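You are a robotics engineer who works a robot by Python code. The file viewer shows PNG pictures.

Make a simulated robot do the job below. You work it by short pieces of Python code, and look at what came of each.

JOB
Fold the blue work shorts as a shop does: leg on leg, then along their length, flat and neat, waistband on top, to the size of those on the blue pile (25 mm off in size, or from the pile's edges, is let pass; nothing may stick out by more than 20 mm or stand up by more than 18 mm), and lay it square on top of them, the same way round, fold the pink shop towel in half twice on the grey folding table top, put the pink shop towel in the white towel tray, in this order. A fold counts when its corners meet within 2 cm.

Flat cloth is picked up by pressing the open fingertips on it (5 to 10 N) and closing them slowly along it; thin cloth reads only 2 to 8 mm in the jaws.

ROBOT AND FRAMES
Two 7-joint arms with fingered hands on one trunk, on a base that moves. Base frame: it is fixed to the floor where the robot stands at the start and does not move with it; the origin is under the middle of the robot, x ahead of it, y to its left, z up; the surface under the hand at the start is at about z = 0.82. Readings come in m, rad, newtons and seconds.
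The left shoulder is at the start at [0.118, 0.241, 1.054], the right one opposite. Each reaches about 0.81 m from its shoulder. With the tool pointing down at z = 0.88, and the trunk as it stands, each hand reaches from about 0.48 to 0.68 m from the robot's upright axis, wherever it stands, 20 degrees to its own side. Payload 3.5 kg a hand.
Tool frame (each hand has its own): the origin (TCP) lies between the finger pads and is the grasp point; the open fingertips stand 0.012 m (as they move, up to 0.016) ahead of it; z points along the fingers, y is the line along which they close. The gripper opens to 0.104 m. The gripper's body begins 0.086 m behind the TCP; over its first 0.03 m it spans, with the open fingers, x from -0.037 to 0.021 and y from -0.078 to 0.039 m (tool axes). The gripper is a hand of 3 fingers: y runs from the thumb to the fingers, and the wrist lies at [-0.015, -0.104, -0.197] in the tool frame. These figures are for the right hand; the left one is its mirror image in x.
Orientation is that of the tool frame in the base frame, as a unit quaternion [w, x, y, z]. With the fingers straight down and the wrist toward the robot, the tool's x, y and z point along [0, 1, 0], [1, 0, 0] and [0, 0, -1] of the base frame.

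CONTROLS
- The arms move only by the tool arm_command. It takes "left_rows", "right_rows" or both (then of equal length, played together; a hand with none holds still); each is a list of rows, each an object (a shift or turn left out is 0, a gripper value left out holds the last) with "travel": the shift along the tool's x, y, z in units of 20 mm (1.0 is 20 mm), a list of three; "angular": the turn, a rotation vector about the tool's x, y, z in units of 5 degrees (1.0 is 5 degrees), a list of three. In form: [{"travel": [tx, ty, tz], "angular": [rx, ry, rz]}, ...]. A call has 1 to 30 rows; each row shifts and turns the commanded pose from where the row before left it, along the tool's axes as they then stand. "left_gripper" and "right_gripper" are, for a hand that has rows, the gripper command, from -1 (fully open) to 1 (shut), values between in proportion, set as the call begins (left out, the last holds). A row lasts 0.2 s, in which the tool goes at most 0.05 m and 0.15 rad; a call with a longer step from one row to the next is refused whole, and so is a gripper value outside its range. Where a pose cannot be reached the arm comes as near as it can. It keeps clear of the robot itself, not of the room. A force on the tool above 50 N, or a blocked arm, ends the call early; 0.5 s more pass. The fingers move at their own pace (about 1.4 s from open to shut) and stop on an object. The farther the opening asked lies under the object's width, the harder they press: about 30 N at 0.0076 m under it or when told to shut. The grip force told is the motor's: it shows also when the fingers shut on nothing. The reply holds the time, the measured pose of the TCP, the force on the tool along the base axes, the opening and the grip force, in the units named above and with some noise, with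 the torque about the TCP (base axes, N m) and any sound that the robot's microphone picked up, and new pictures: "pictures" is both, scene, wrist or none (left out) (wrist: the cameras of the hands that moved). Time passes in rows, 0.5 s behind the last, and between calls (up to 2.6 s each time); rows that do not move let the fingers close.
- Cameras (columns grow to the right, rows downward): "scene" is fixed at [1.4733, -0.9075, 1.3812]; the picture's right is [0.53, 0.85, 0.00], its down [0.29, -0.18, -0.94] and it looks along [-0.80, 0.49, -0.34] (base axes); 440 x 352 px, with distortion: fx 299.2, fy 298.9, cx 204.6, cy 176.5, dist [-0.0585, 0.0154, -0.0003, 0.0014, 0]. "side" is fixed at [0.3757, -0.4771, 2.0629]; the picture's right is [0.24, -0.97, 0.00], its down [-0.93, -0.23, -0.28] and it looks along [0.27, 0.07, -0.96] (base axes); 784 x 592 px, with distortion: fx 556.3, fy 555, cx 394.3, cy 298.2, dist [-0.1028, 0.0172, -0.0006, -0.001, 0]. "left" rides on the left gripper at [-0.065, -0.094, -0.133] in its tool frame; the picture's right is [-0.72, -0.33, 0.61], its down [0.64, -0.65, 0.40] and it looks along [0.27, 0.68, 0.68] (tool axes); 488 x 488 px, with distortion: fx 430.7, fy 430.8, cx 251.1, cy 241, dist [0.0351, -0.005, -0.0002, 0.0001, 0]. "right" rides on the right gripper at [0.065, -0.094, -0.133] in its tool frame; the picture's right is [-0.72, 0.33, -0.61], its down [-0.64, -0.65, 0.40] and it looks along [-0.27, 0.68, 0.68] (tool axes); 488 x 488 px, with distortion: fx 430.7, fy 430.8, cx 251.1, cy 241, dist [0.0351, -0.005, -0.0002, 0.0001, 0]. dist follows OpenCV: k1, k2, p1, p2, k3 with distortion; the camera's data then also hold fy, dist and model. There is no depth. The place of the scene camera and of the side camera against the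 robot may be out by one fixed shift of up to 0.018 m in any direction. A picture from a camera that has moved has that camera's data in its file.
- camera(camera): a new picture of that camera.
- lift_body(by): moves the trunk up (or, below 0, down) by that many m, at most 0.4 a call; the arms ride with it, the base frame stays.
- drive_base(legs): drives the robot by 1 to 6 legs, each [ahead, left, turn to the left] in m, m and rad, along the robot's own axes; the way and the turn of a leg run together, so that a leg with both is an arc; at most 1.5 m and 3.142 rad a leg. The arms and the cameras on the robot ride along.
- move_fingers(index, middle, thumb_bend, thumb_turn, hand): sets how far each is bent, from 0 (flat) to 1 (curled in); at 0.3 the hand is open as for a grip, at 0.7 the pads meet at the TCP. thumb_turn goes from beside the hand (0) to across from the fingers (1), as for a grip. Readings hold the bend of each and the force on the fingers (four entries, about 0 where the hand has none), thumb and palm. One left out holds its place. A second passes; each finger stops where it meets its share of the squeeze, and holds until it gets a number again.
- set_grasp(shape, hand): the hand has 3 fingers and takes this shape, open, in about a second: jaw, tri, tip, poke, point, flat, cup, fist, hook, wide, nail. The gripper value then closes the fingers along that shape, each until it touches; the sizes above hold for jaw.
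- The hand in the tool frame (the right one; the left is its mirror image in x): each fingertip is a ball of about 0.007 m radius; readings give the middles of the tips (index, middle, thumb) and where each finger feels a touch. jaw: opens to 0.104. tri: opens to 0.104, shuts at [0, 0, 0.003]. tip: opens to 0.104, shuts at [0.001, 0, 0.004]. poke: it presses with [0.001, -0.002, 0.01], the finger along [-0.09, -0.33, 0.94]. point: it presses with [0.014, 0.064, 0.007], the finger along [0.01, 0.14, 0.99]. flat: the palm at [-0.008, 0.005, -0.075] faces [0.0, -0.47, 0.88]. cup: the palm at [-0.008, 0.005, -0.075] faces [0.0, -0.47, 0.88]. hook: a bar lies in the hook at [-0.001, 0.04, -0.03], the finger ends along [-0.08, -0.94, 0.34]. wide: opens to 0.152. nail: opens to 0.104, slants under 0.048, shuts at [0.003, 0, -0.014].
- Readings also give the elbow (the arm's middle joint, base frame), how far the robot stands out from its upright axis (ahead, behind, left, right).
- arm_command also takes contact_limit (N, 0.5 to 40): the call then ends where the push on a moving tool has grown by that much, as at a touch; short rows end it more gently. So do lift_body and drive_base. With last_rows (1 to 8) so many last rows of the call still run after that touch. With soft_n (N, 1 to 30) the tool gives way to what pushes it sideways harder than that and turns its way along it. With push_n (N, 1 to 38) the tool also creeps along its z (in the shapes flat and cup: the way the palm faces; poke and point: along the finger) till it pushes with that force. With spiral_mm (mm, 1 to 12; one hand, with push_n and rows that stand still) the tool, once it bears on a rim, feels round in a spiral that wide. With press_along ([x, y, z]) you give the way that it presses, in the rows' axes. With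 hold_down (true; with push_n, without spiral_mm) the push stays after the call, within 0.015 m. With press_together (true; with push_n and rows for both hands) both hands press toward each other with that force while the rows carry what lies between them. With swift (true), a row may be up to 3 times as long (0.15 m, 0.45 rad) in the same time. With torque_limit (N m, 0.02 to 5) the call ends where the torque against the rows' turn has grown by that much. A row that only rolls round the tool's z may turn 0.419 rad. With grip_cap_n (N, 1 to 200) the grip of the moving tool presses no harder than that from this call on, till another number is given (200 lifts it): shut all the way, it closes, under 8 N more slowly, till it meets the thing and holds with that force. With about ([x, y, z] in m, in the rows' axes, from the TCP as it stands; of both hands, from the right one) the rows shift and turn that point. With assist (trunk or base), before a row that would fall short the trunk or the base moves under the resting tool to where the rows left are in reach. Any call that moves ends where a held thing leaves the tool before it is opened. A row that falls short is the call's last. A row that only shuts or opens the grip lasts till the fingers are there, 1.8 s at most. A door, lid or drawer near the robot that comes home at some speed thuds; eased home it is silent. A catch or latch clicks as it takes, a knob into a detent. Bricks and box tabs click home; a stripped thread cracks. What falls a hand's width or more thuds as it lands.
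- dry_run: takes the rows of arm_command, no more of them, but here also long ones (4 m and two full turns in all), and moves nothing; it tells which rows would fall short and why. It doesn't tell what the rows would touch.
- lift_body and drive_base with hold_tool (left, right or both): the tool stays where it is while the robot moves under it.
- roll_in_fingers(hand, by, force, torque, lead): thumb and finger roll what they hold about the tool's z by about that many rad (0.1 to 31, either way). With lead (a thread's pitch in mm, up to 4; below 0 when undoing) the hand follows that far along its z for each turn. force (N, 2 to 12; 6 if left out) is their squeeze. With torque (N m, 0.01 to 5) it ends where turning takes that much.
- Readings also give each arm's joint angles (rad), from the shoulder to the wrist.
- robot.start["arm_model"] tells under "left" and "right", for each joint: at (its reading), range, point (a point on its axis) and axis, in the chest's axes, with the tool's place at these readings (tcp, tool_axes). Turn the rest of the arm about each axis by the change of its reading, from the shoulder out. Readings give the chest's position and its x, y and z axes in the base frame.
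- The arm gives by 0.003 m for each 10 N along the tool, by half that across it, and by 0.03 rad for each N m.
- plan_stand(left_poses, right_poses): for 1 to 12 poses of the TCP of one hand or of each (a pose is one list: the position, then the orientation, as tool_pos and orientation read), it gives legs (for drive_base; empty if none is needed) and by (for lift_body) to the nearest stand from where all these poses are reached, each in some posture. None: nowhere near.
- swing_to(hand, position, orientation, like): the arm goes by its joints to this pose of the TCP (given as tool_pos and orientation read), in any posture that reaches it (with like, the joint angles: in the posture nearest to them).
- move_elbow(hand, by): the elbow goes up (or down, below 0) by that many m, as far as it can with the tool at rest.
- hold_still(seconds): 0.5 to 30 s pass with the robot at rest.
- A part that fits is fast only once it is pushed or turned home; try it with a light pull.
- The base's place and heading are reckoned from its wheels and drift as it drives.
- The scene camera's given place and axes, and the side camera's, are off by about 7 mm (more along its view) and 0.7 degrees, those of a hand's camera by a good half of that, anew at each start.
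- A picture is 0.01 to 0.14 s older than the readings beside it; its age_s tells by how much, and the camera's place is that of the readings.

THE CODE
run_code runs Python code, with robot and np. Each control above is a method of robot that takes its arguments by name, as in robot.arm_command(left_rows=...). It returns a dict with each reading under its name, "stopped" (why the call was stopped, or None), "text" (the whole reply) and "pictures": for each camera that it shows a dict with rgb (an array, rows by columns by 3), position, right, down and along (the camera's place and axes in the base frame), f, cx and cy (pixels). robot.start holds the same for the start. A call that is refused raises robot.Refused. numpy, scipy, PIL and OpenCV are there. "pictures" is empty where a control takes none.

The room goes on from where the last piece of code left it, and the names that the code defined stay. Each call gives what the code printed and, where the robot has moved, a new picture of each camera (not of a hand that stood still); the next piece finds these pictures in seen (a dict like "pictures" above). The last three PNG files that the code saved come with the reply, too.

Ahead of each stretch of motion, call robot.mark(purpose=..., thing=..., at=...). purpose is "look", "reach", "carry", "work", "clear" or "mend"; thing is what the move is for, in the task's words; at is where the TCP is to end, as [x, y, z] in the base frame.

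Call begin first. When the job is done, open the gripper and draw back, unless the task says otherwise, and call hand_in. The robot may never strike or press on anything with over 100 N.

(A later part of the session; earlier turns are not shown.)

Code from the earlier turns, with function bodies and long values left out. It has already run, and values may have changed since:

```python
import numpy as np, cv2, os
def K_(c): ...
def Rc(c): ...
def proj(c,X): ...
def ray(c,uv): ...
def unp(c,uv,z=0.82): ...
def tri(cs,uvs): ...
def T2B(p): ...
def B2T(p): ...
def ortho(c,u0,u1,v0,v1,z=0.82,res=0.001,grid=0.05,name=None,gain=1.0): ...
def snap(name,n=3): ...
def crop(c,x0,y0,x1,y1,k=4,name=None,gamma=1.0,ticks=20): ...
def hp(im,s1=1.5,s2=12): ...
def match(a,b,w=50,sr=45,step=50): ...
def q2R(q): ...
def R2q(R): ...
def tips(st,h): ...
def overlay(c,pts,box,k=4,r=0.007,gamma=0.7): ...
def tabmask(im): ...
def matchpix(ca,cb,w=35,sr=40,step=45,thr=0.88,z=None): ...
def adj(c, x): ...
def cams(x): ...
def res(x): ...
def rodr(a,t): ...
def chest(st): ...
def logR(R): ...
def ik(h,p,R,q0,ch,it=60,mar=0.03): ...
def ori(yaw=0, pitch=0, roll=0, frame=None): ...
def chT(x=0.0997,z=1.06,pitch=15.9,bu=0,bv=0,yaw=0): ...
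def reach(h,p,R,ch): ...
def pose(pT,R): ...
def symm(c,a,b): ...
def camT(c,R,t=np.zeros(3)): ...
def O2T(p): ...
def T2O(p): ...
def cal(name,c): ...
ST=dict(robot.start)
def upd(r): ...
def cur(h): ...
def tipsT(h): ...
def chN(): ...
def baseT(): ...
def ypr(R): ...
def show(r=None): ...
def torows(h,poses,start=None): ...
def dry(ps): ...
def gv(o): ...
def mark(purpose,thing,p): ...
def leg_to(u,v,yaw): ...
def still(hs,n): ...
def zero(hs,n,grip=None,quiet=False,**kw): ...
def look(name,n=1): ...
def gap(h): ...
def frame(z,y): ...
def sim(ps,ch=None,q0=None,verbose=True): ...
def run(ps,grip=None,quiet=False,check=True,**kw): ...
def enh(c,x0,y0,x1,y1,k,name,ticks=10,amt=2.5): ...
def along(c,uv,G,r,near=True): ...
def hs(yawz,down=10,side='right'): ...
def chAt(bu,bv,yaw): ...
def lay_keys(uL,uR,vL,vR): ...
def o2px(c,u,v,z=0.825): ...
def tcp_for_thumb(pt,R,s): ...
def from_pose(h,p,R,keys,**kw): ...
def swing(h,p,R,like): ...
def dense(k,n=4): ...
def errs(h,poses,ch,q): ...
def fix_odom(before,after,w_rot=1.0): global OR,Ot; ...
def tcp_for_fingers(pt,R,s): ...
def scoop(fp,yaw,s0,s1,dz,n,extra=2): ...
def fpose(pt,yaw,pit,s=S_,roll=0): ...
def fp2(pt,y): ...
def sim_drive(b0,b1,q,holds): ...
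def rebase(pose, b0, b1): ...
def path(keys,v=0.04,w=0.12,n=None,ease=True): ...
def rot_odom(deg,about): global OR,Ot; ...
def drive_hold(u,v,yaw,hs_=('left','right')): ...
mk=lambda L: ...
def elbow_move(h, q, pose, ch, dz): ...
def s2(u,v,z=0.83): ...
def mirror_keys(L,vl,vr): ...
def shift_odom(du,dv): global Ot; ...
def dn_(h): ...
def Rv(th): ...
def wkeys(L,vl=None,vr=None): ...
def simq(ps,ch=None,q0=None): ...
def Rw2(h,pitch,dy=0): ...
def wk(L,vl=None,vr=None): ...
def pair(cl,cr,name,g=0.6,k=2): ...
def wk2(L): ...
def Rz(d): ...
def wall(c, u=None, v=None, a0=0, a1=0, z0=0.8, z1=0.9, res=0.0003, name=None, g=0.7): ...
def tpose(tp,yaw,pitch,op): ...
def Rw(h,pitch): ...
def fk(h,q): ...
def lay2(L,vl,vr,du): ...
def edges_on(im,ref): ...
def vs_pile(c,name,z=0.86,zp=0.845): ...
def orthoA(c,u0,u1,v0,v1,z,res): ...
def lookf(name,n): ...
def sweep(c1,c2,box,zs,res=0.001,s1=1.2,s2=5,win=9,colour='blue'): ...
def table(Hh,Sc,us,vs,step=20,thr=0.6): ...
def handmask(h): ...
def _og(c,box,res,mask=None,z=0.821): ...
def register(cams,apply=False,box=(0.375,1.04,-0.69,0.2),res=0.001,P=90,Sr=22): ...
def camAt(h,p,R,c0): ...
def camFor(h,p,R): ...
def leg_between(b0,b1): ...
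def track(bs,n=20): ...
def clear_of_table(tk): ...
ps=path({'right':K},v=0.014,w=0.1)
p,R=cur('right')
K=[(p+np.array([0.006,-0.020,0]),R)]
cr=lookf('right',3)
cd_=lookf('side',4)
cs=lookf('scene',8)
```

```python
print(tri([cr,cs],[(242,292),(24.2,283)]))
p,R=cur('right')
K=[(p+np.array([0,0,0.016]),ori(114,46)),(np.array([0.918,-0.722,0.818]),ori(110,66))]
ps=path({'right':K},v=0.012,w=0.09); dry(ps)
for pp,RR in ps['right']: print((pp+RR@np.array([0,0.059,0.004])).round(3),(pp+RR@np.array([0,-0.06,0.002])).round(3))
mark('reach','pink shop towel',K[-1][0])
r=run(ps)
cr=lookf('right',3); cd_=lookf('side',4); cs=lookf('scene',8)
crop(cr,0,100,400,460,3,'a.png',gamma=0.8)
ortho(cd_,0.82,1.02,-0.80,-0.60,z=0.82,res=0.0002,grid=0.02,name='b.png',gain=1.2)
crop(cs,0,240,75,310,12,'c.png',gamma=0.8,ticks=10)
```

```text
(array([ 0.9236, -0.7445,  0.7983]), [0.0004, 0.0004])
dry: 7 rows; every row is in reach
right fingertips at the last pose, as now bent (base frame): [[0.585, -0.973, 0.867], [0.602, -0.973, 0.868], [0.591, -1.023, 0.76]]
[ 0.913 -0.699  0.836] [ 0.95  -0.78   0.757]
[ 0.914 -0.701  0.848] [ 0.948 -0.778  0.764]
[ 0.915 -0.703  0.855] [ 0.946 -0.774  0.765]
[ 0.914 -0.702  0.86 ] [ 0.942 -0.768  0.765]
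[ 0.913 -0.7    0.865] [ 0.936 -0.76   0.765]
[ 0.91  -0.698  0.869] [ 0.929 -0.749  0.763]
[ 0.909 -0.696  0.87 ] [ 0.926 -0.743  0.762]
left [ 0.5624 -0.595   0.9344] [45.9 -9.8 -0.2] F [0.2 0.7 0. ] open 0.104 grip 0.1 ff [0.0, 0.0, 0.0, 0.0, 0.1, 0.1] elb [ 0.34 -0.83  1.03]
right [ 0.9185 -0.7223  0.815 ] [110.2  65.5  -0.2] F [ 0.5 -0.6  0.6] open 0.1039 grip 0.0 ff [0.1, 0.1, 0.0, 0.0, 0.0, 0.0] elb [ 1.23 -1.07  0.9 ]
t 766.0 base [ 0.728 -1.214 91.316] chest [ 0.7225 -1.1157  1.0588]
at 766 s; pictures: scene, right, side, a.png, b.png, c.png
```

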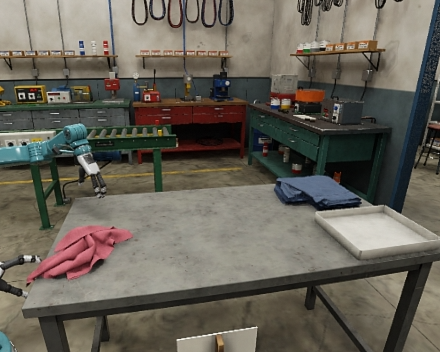

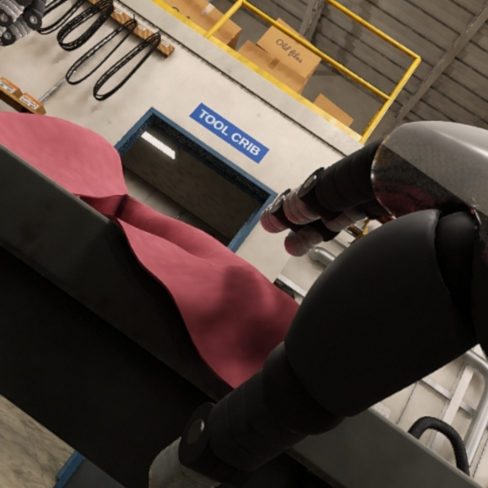

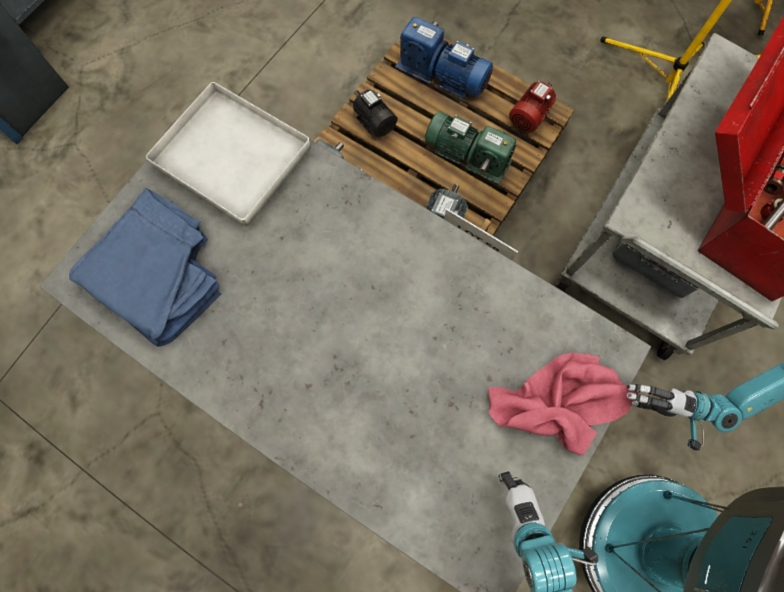

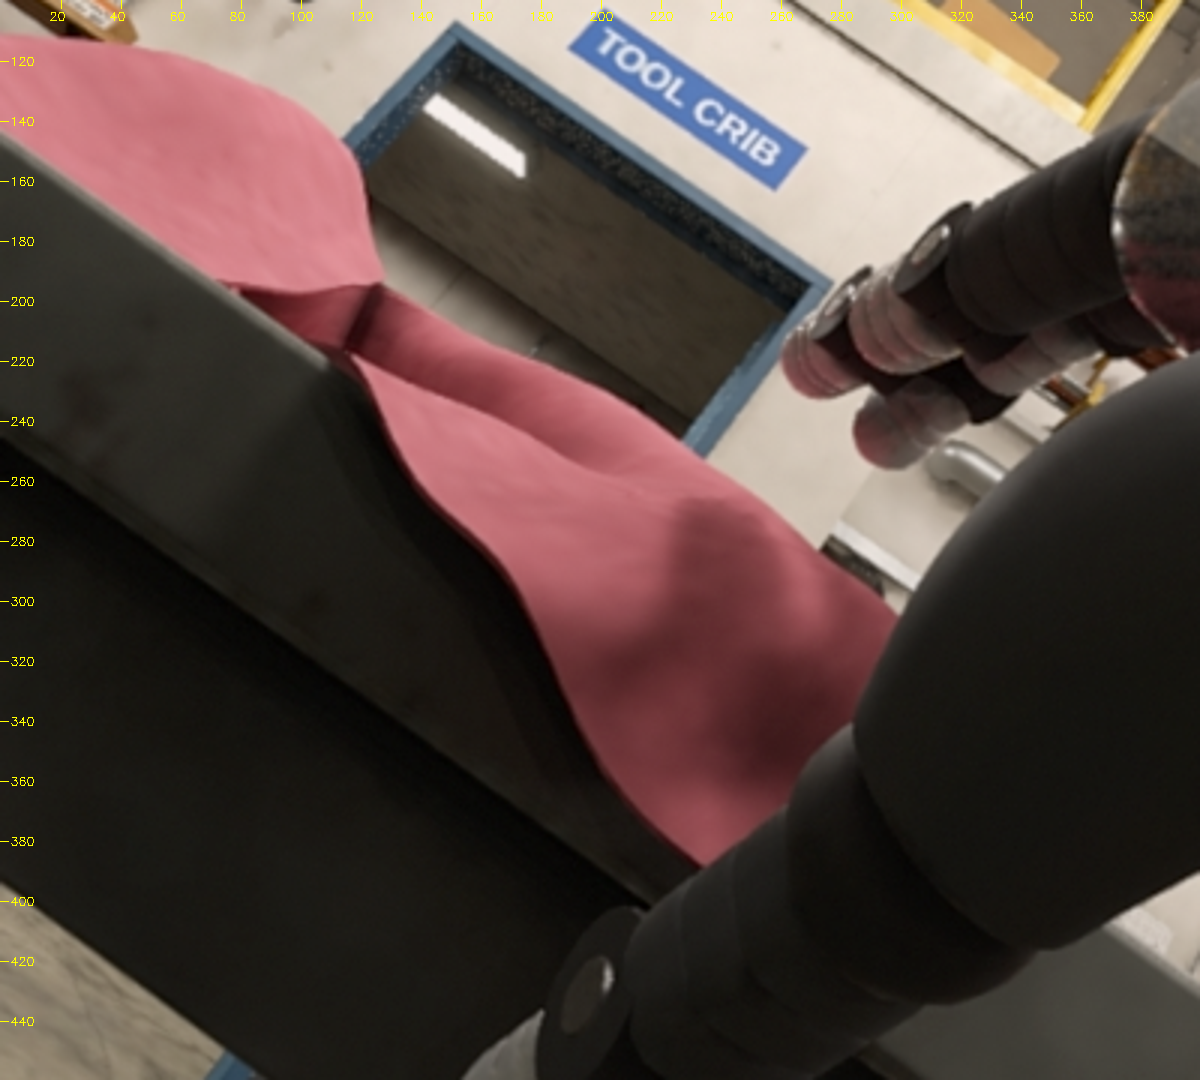

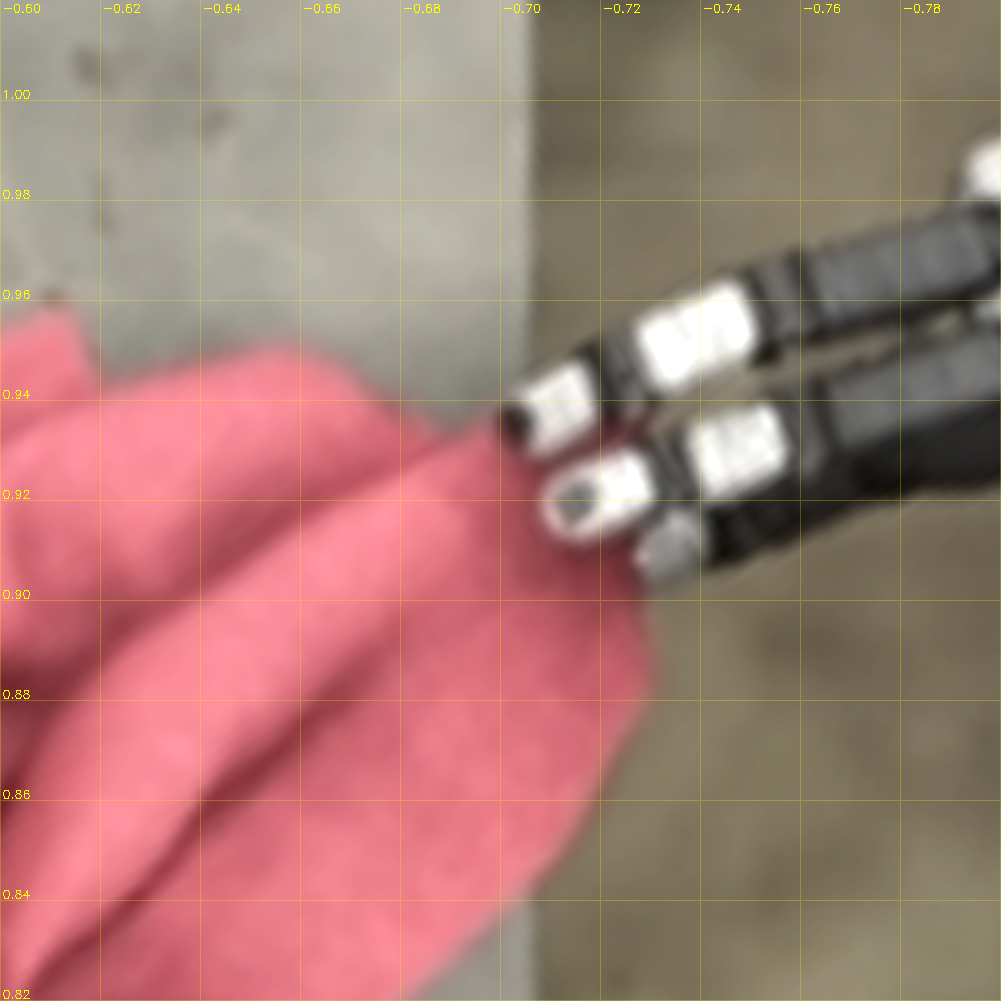

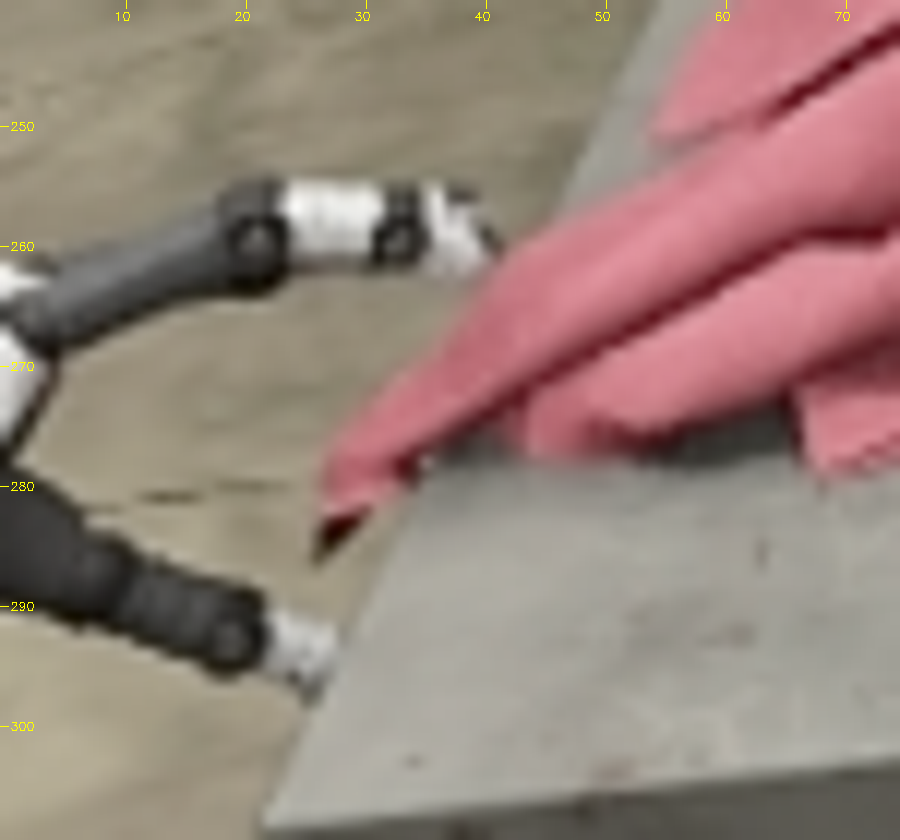

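```python
K=[tpose((0.919,-0.723,0.777),110,66,0.058)]
print(K[0][0])
mark('reach','pink shop towel',(0.919,-0.729,0.820))
r=run(path({'right':K},n=4),grip={'right':gv(0.058)},quiet=True)
print(tipsT('right'))
K=[(np.array([0.919,-0.729,0.821]),ori(110,66))]
ps=path({'right':K},n=6); ps['right']+= [ps['right'][-1]]*5
r=run(ps,grip={'right':1})
print(gap('right'))
cr=lookf('right',3); cd_=lookf('side',4); cs=lookf('scene',8)
crop(cr,0,100,400,460,3,'a.png',gamma=0.8)
ortho(cd_,0.82,1.02,-0.80,-0.60,z=0.82,res=0.0002,grid=0.02,name='b.png',gain=1.2)
crop(cs,0,240,75,310,12,'c.png',gamma=0.8,ticks=10)
```

```text
[ 0.9145 -0.7106  0.8116]
[[ 0.9035 -0.6967  0.8415]
 [ 0.9193 -0.6897  0.8447]
 [ 0.9185 -0.7198  0.7813]]
left [ 0.5625 -0.5949  0.9342] [45.9 -9.8 -0.2] F [ 0.8 -0.4 -0.6] open 0.104 grip 0.1 ff [0.1, 0.0, 0.0, 0.0, 0.0, 0.1] elb [ 0.34 -0.83  1.03]
right [ 0.9196 -0.7296  0.8222] [109.8  66.2   0.1] F [-0.3 -0.6  0.7] open 0.0001 grip 30.2 ff [0.1, 0.0, 0.0, 0.1, 0.0, 0.0] elb [ 1.23 -1.08  0.91]
t 770.3 base [ 0.728 -1.214 91.316] chest [ 0.7226 -1.1156  1.0588]
[0.0101 0.0085]
at 771 s; pictures: scene, right, side, a.png, b.png, c.png
```

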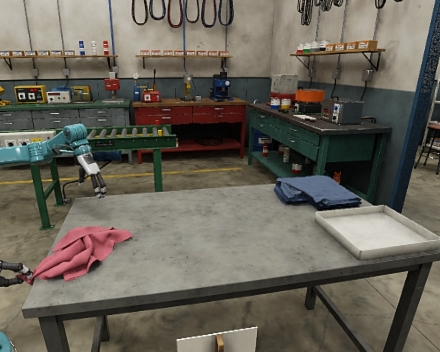

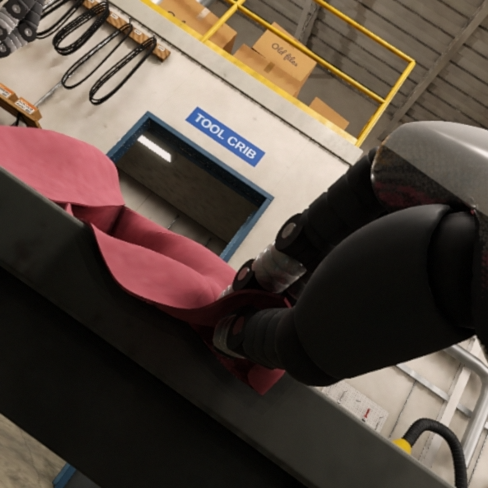

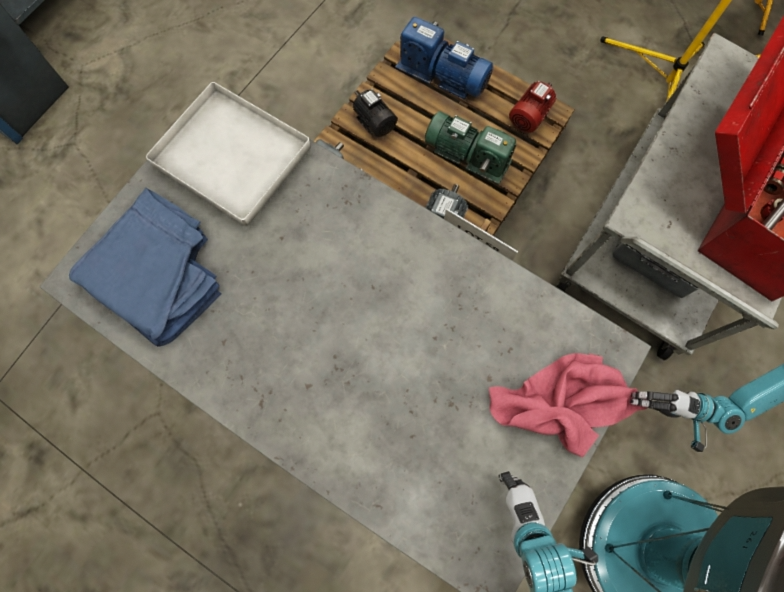

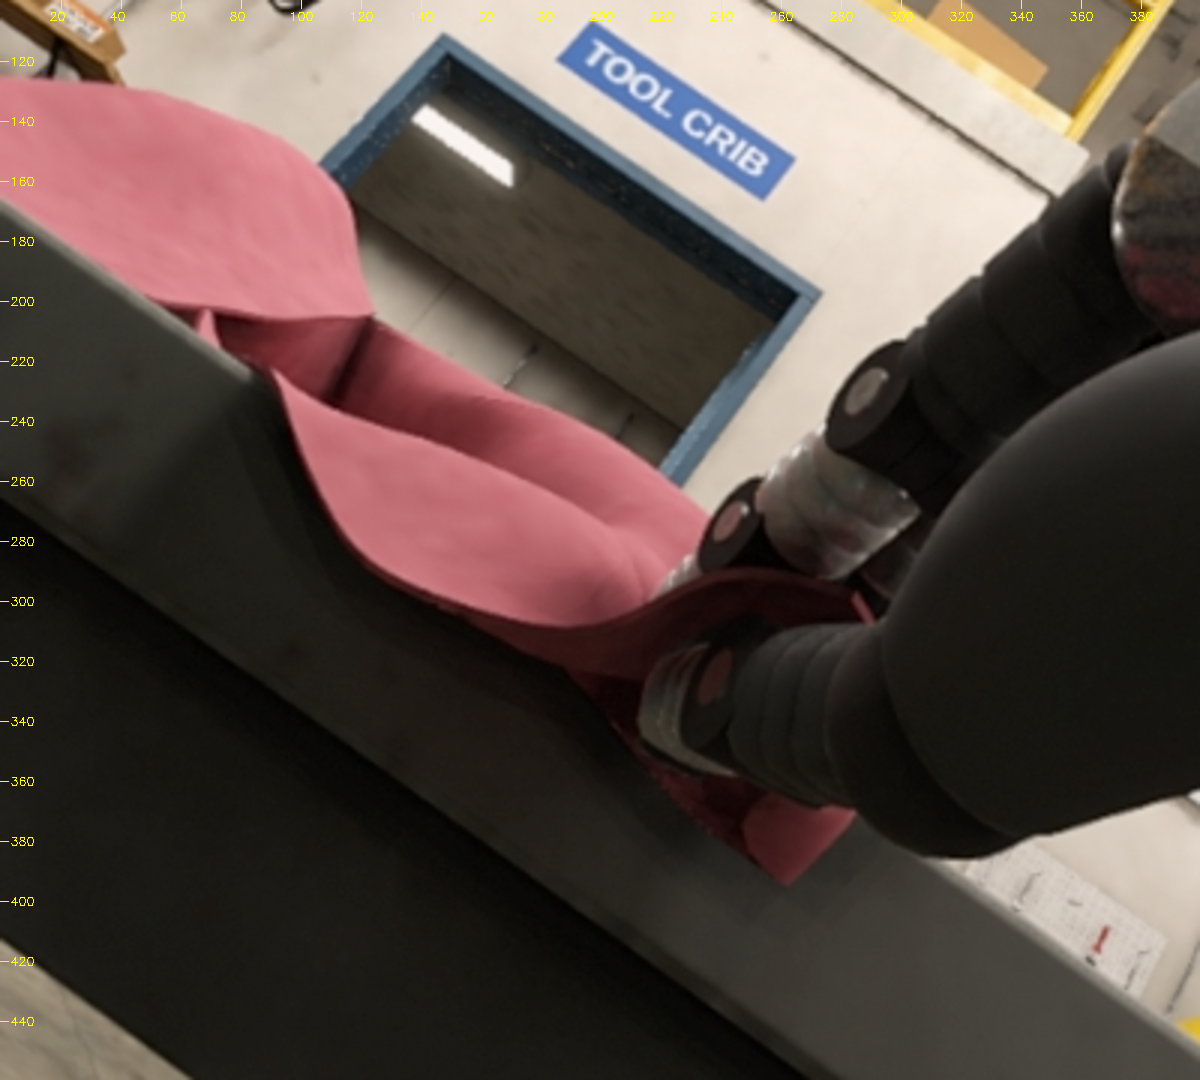

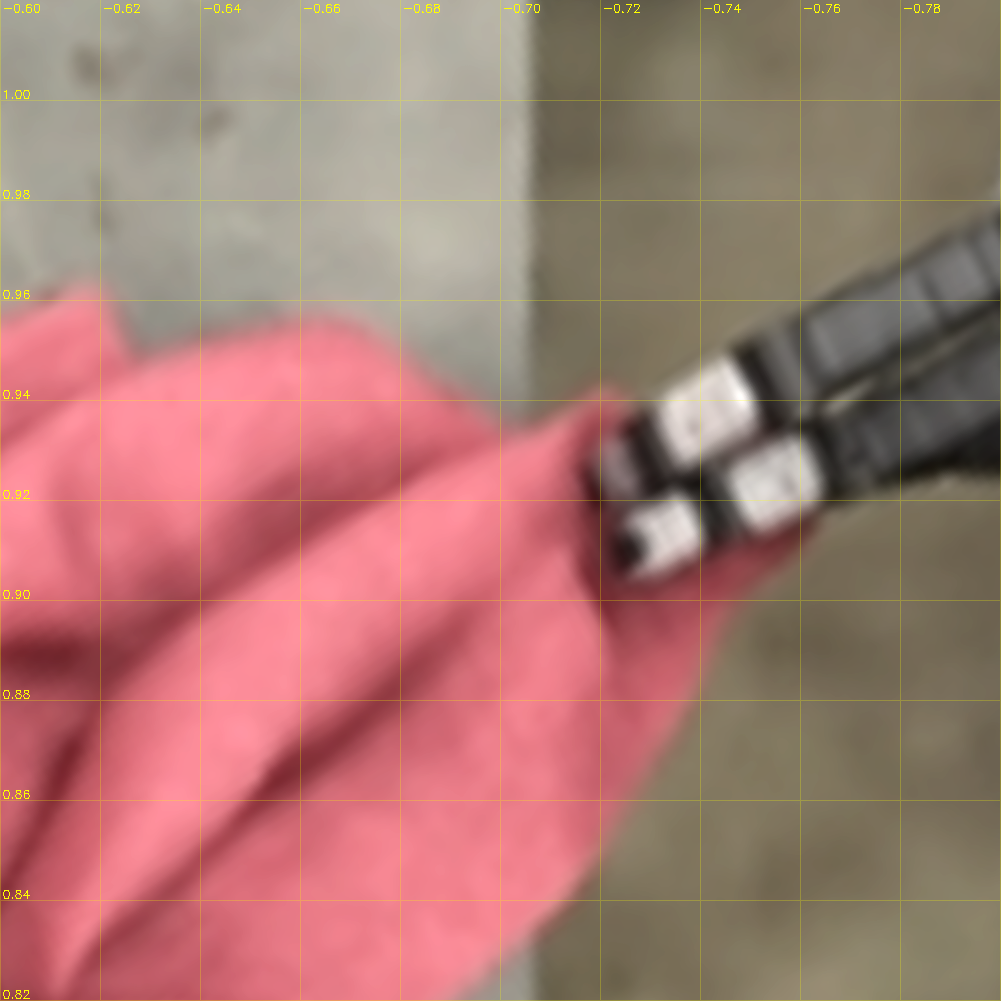

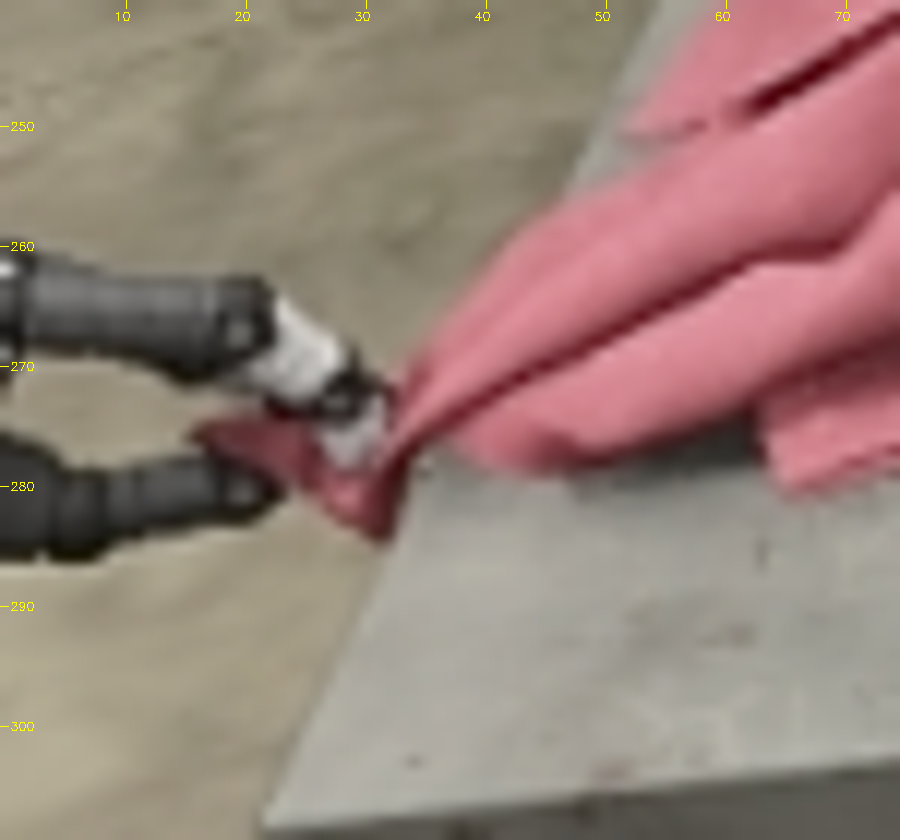

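```python
K=[(np.array([0.91,-0.705,0.875]),ori(110,62)),(np.array([0.865,-0.625,1.02]),ori(108,55)),(np.array([0.81,-0.575,1.18]),ori(105,50)),(np.array([0.79,-0.565,1.31]),ori(102,48))]
ps=path({'right':K},v=0.028); dry(ps); print(simq(ps)[1])
mark('work','pink shop towel',K[-1][0])
r=run(ps); print(gap('right'))
cr=lookf('right',3); cd_=lookf('side',4); cs=lookf('scene',8); cl=lookf('left',3)
pair(cl,cr,'a.png',g=0.8)
crop(cd_,440,300,720,560,4,'b.png',gamma=0.8)
crop(cs,20,60,200,280,5,'c.png',gamma=0.8,ticks=10)
```

```text
dry: 21 rows; every row is in reach
right fingertips at the last pose, as now bent (base frame): [[0.519, -0.799, 1.307], [0.533, -0.802, 1.307], [0.523, -0.807, 1.3]]
sim right err 0.0001 lowest joint over table 0.823 q [ 2.13  0.31 -0.82  1.53  0.62 -1.44  0.72] elbow [ 1.03 -0.81  1.15]

left [ 0.5627 -0.595   0.9341] [45.9 -9.8 -0.2] F [0.2 1.1 0.5] open 0.104 grip 0.0 ff [0.0, 0.1, 0.1, 0.0, 0.1, 0.0] elb [ 0.34 -0.83  1.04]
right [ 0.7886 -0.5609  1.3082] [102.8  47.8  -0.4] F [-0.7  0.1 -0.7] open 0.0001 grip 29.7 ff [0.0, 0.1, 0.0, 0.0, 0.1, 0.0] elb [ 1.03 -0.81  1.15]
t 775.2 base [ 0.728 -1.214 91.316] chest [ 0.7243 -1.1154  1.06  ]
[0.009  0.0083]
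at 781 s; pictures: scene, right, side, a.png, b.png, c.png
```

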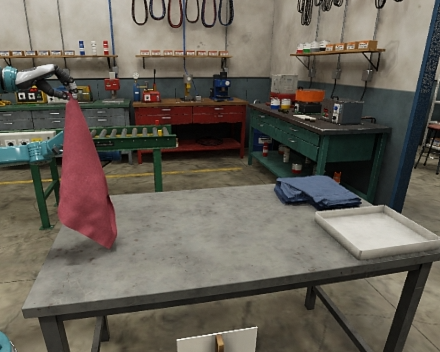

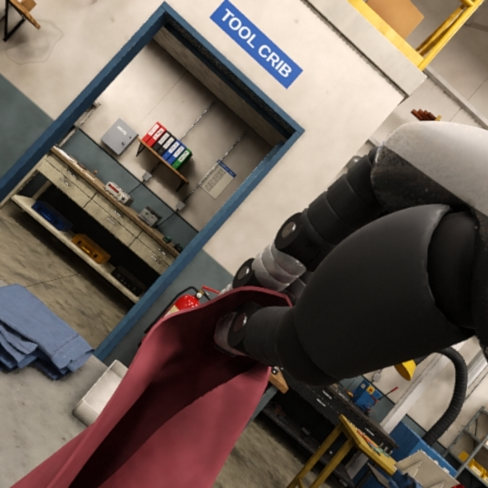

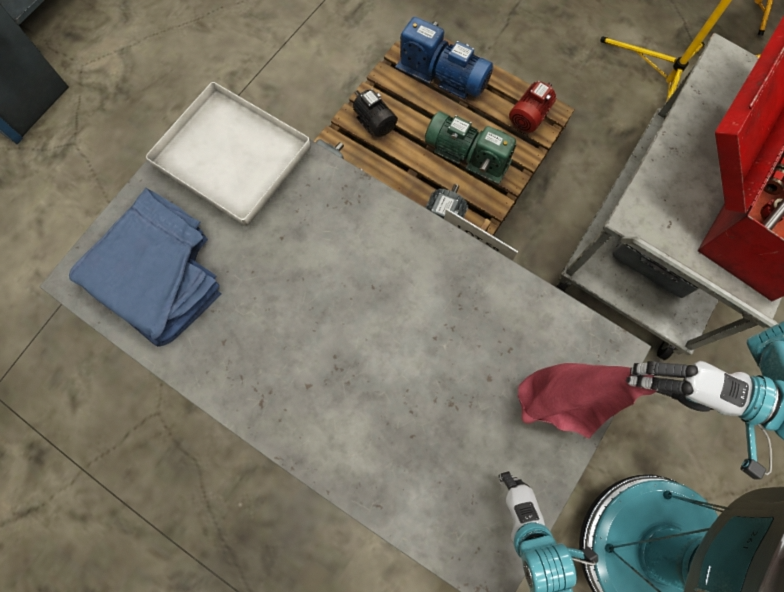

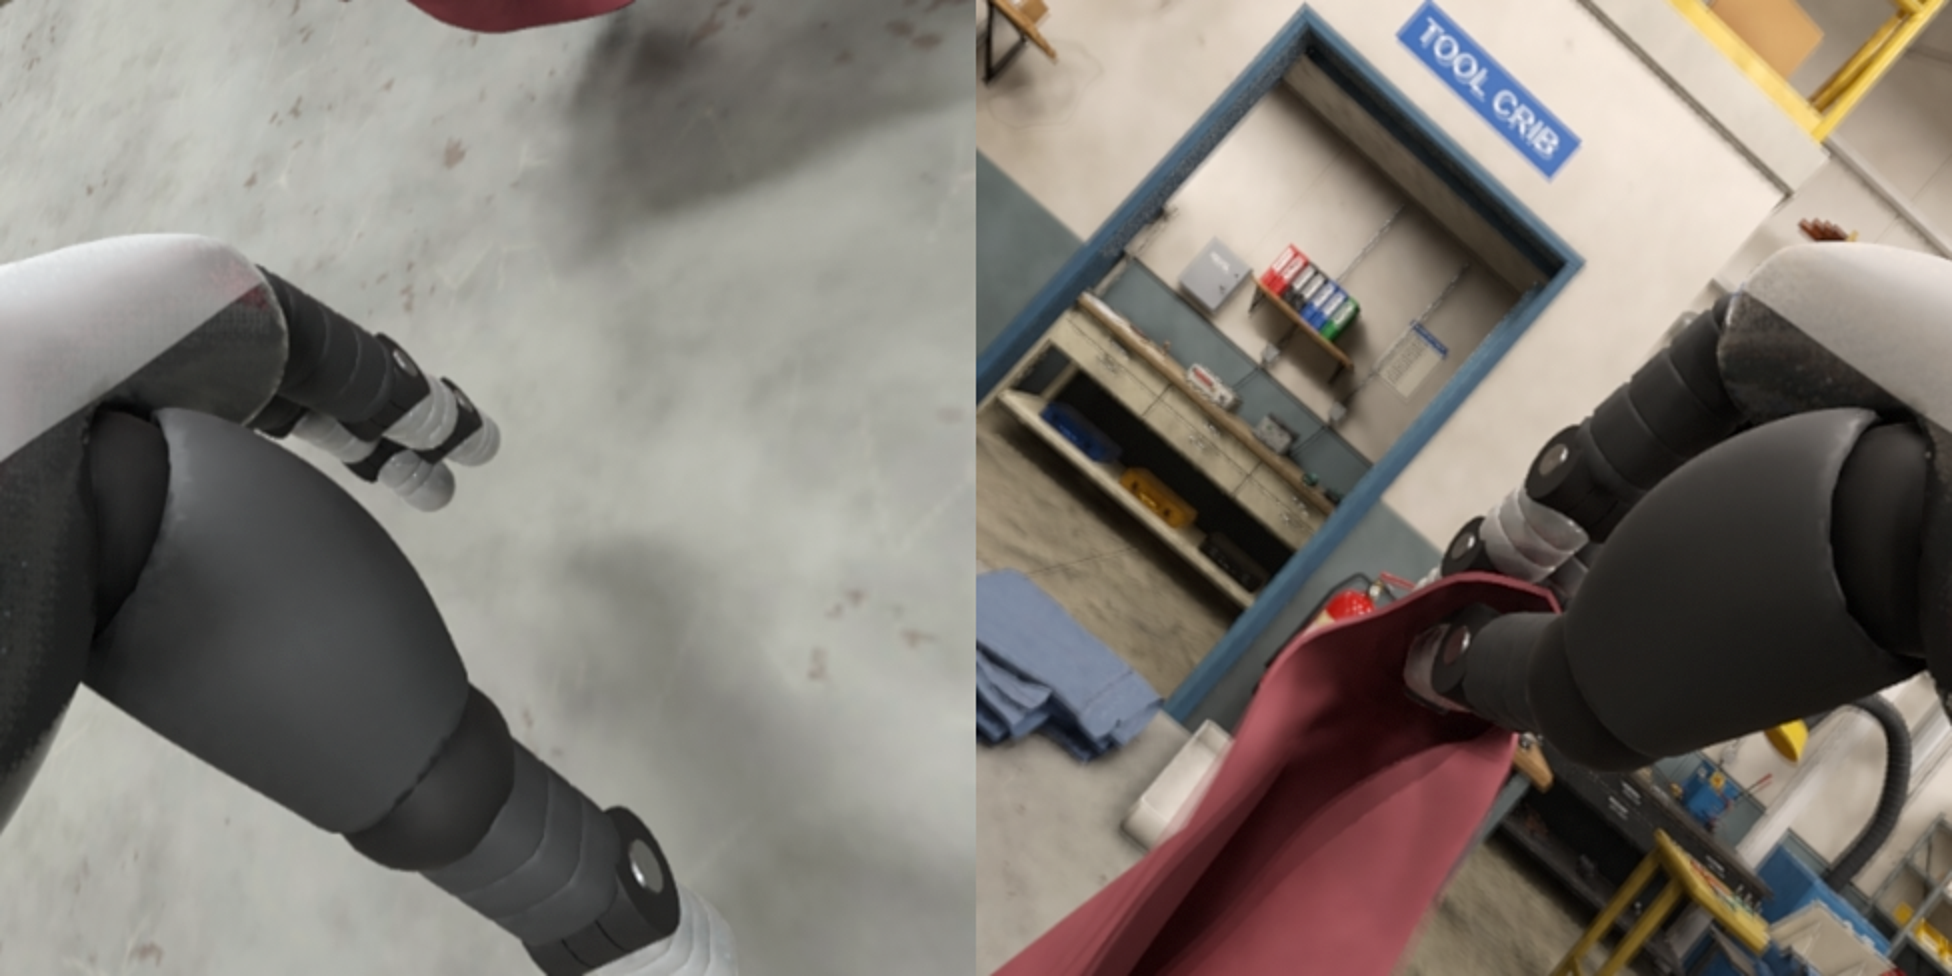

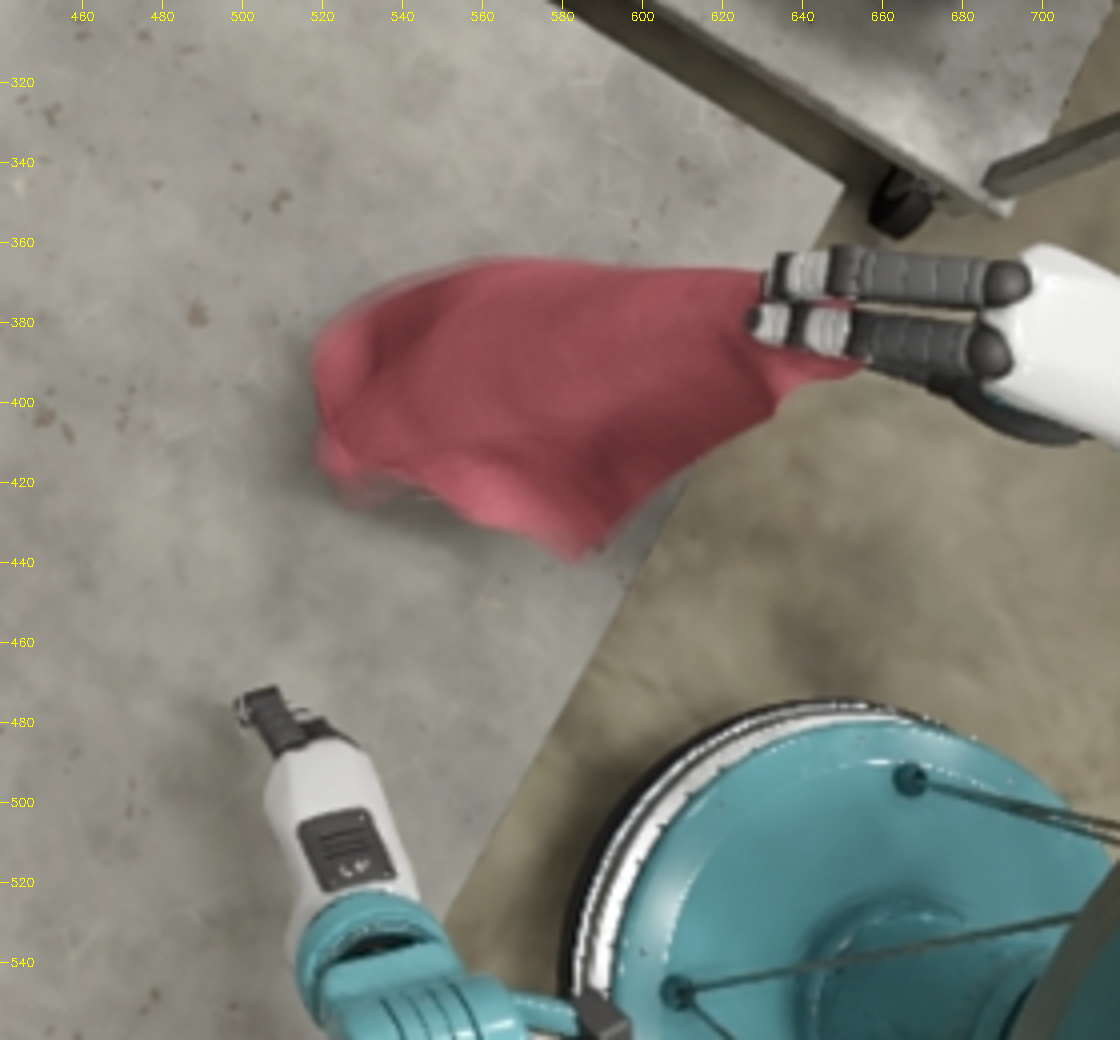

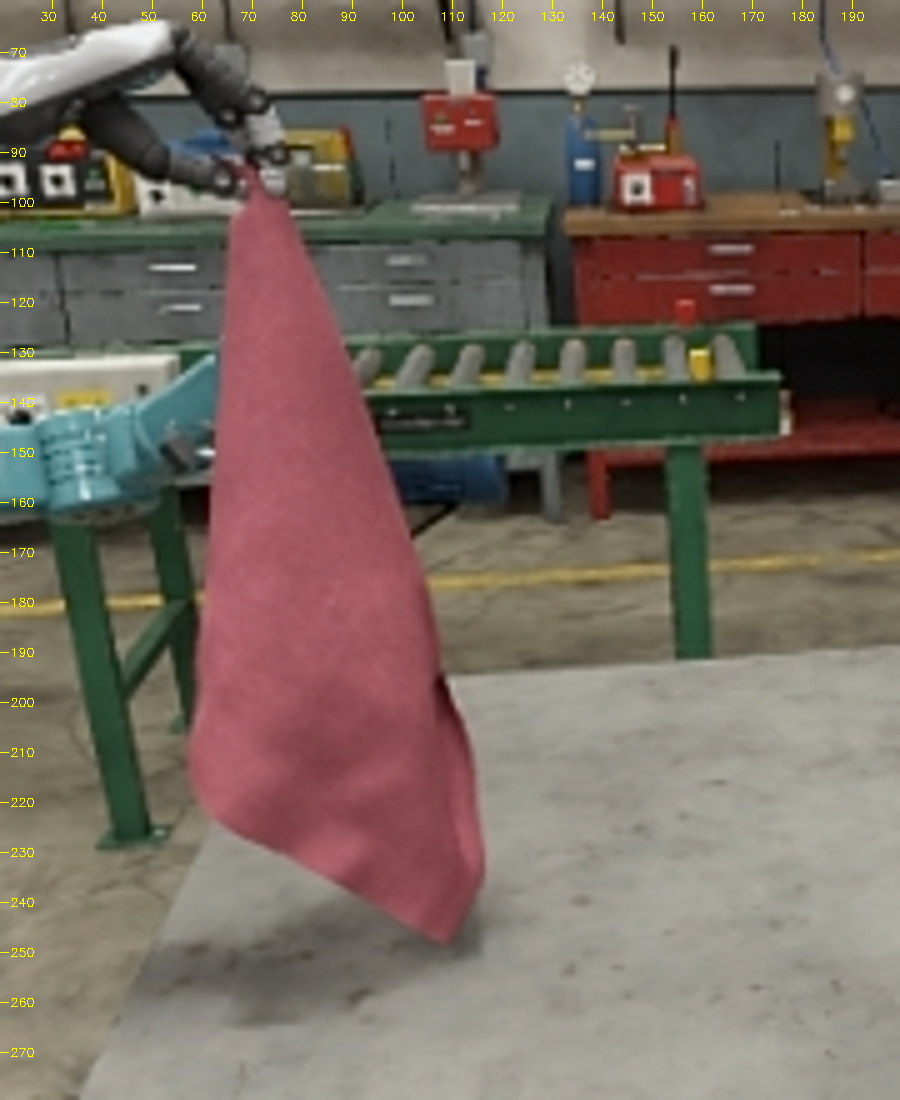

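```python
cd_=lookf('side',6); cs=lookf('scene',8)
print(ST['clock'])
enh(cd_,500,345,670,460,7,'a.png',amt=1.5)
enh(cs,45,150,135,265,9,'b.png',amt=1.8)
for z_ in (0.92,0.96,1.0,1.04): print(z_,unp(cd_,np.array([(584,439),(560,431),(526,420),(518,392)]),z_).round(3).tolist())
print(tri([cd_,cs],[(524,420),(109,249)]), tri([cd_,cs],[(518,392),(116.5,234)]))
```

```text
775.2
0.92 [[0.756, -0.647, 0.92], [0.742, -0.597, 0.92], [0.723, -0.527, 0.92], [0.763, -0.484, 0.92]]
0.96 [[0.747, -0.636, 0.96], [0.735, -0.588, 0.96], [0.716, -0.521, 0.96], [0.755, -0.479, 0.96]]
1.0 [[0.739, -0.626, 1.0], [0.727, -0.579, 1.0], [0.709, -0.514, 1.0], [0.746, -0.474, 1.0]]
1.04 [[0.73, -0.615, 1.04], [0.719, -0.57, 1.04], [0.701, -0.507, 1.04], [0.737, -0.469, 1.04]]
(array([ 0.7463, -0.5354,  0.7751]), [0.0117, 0.0117]) (array([ 0.7783, -0.4903,  0.8506]), [0.0028, 0.0028])
at 781 s; pictures: a.png, b.png
```

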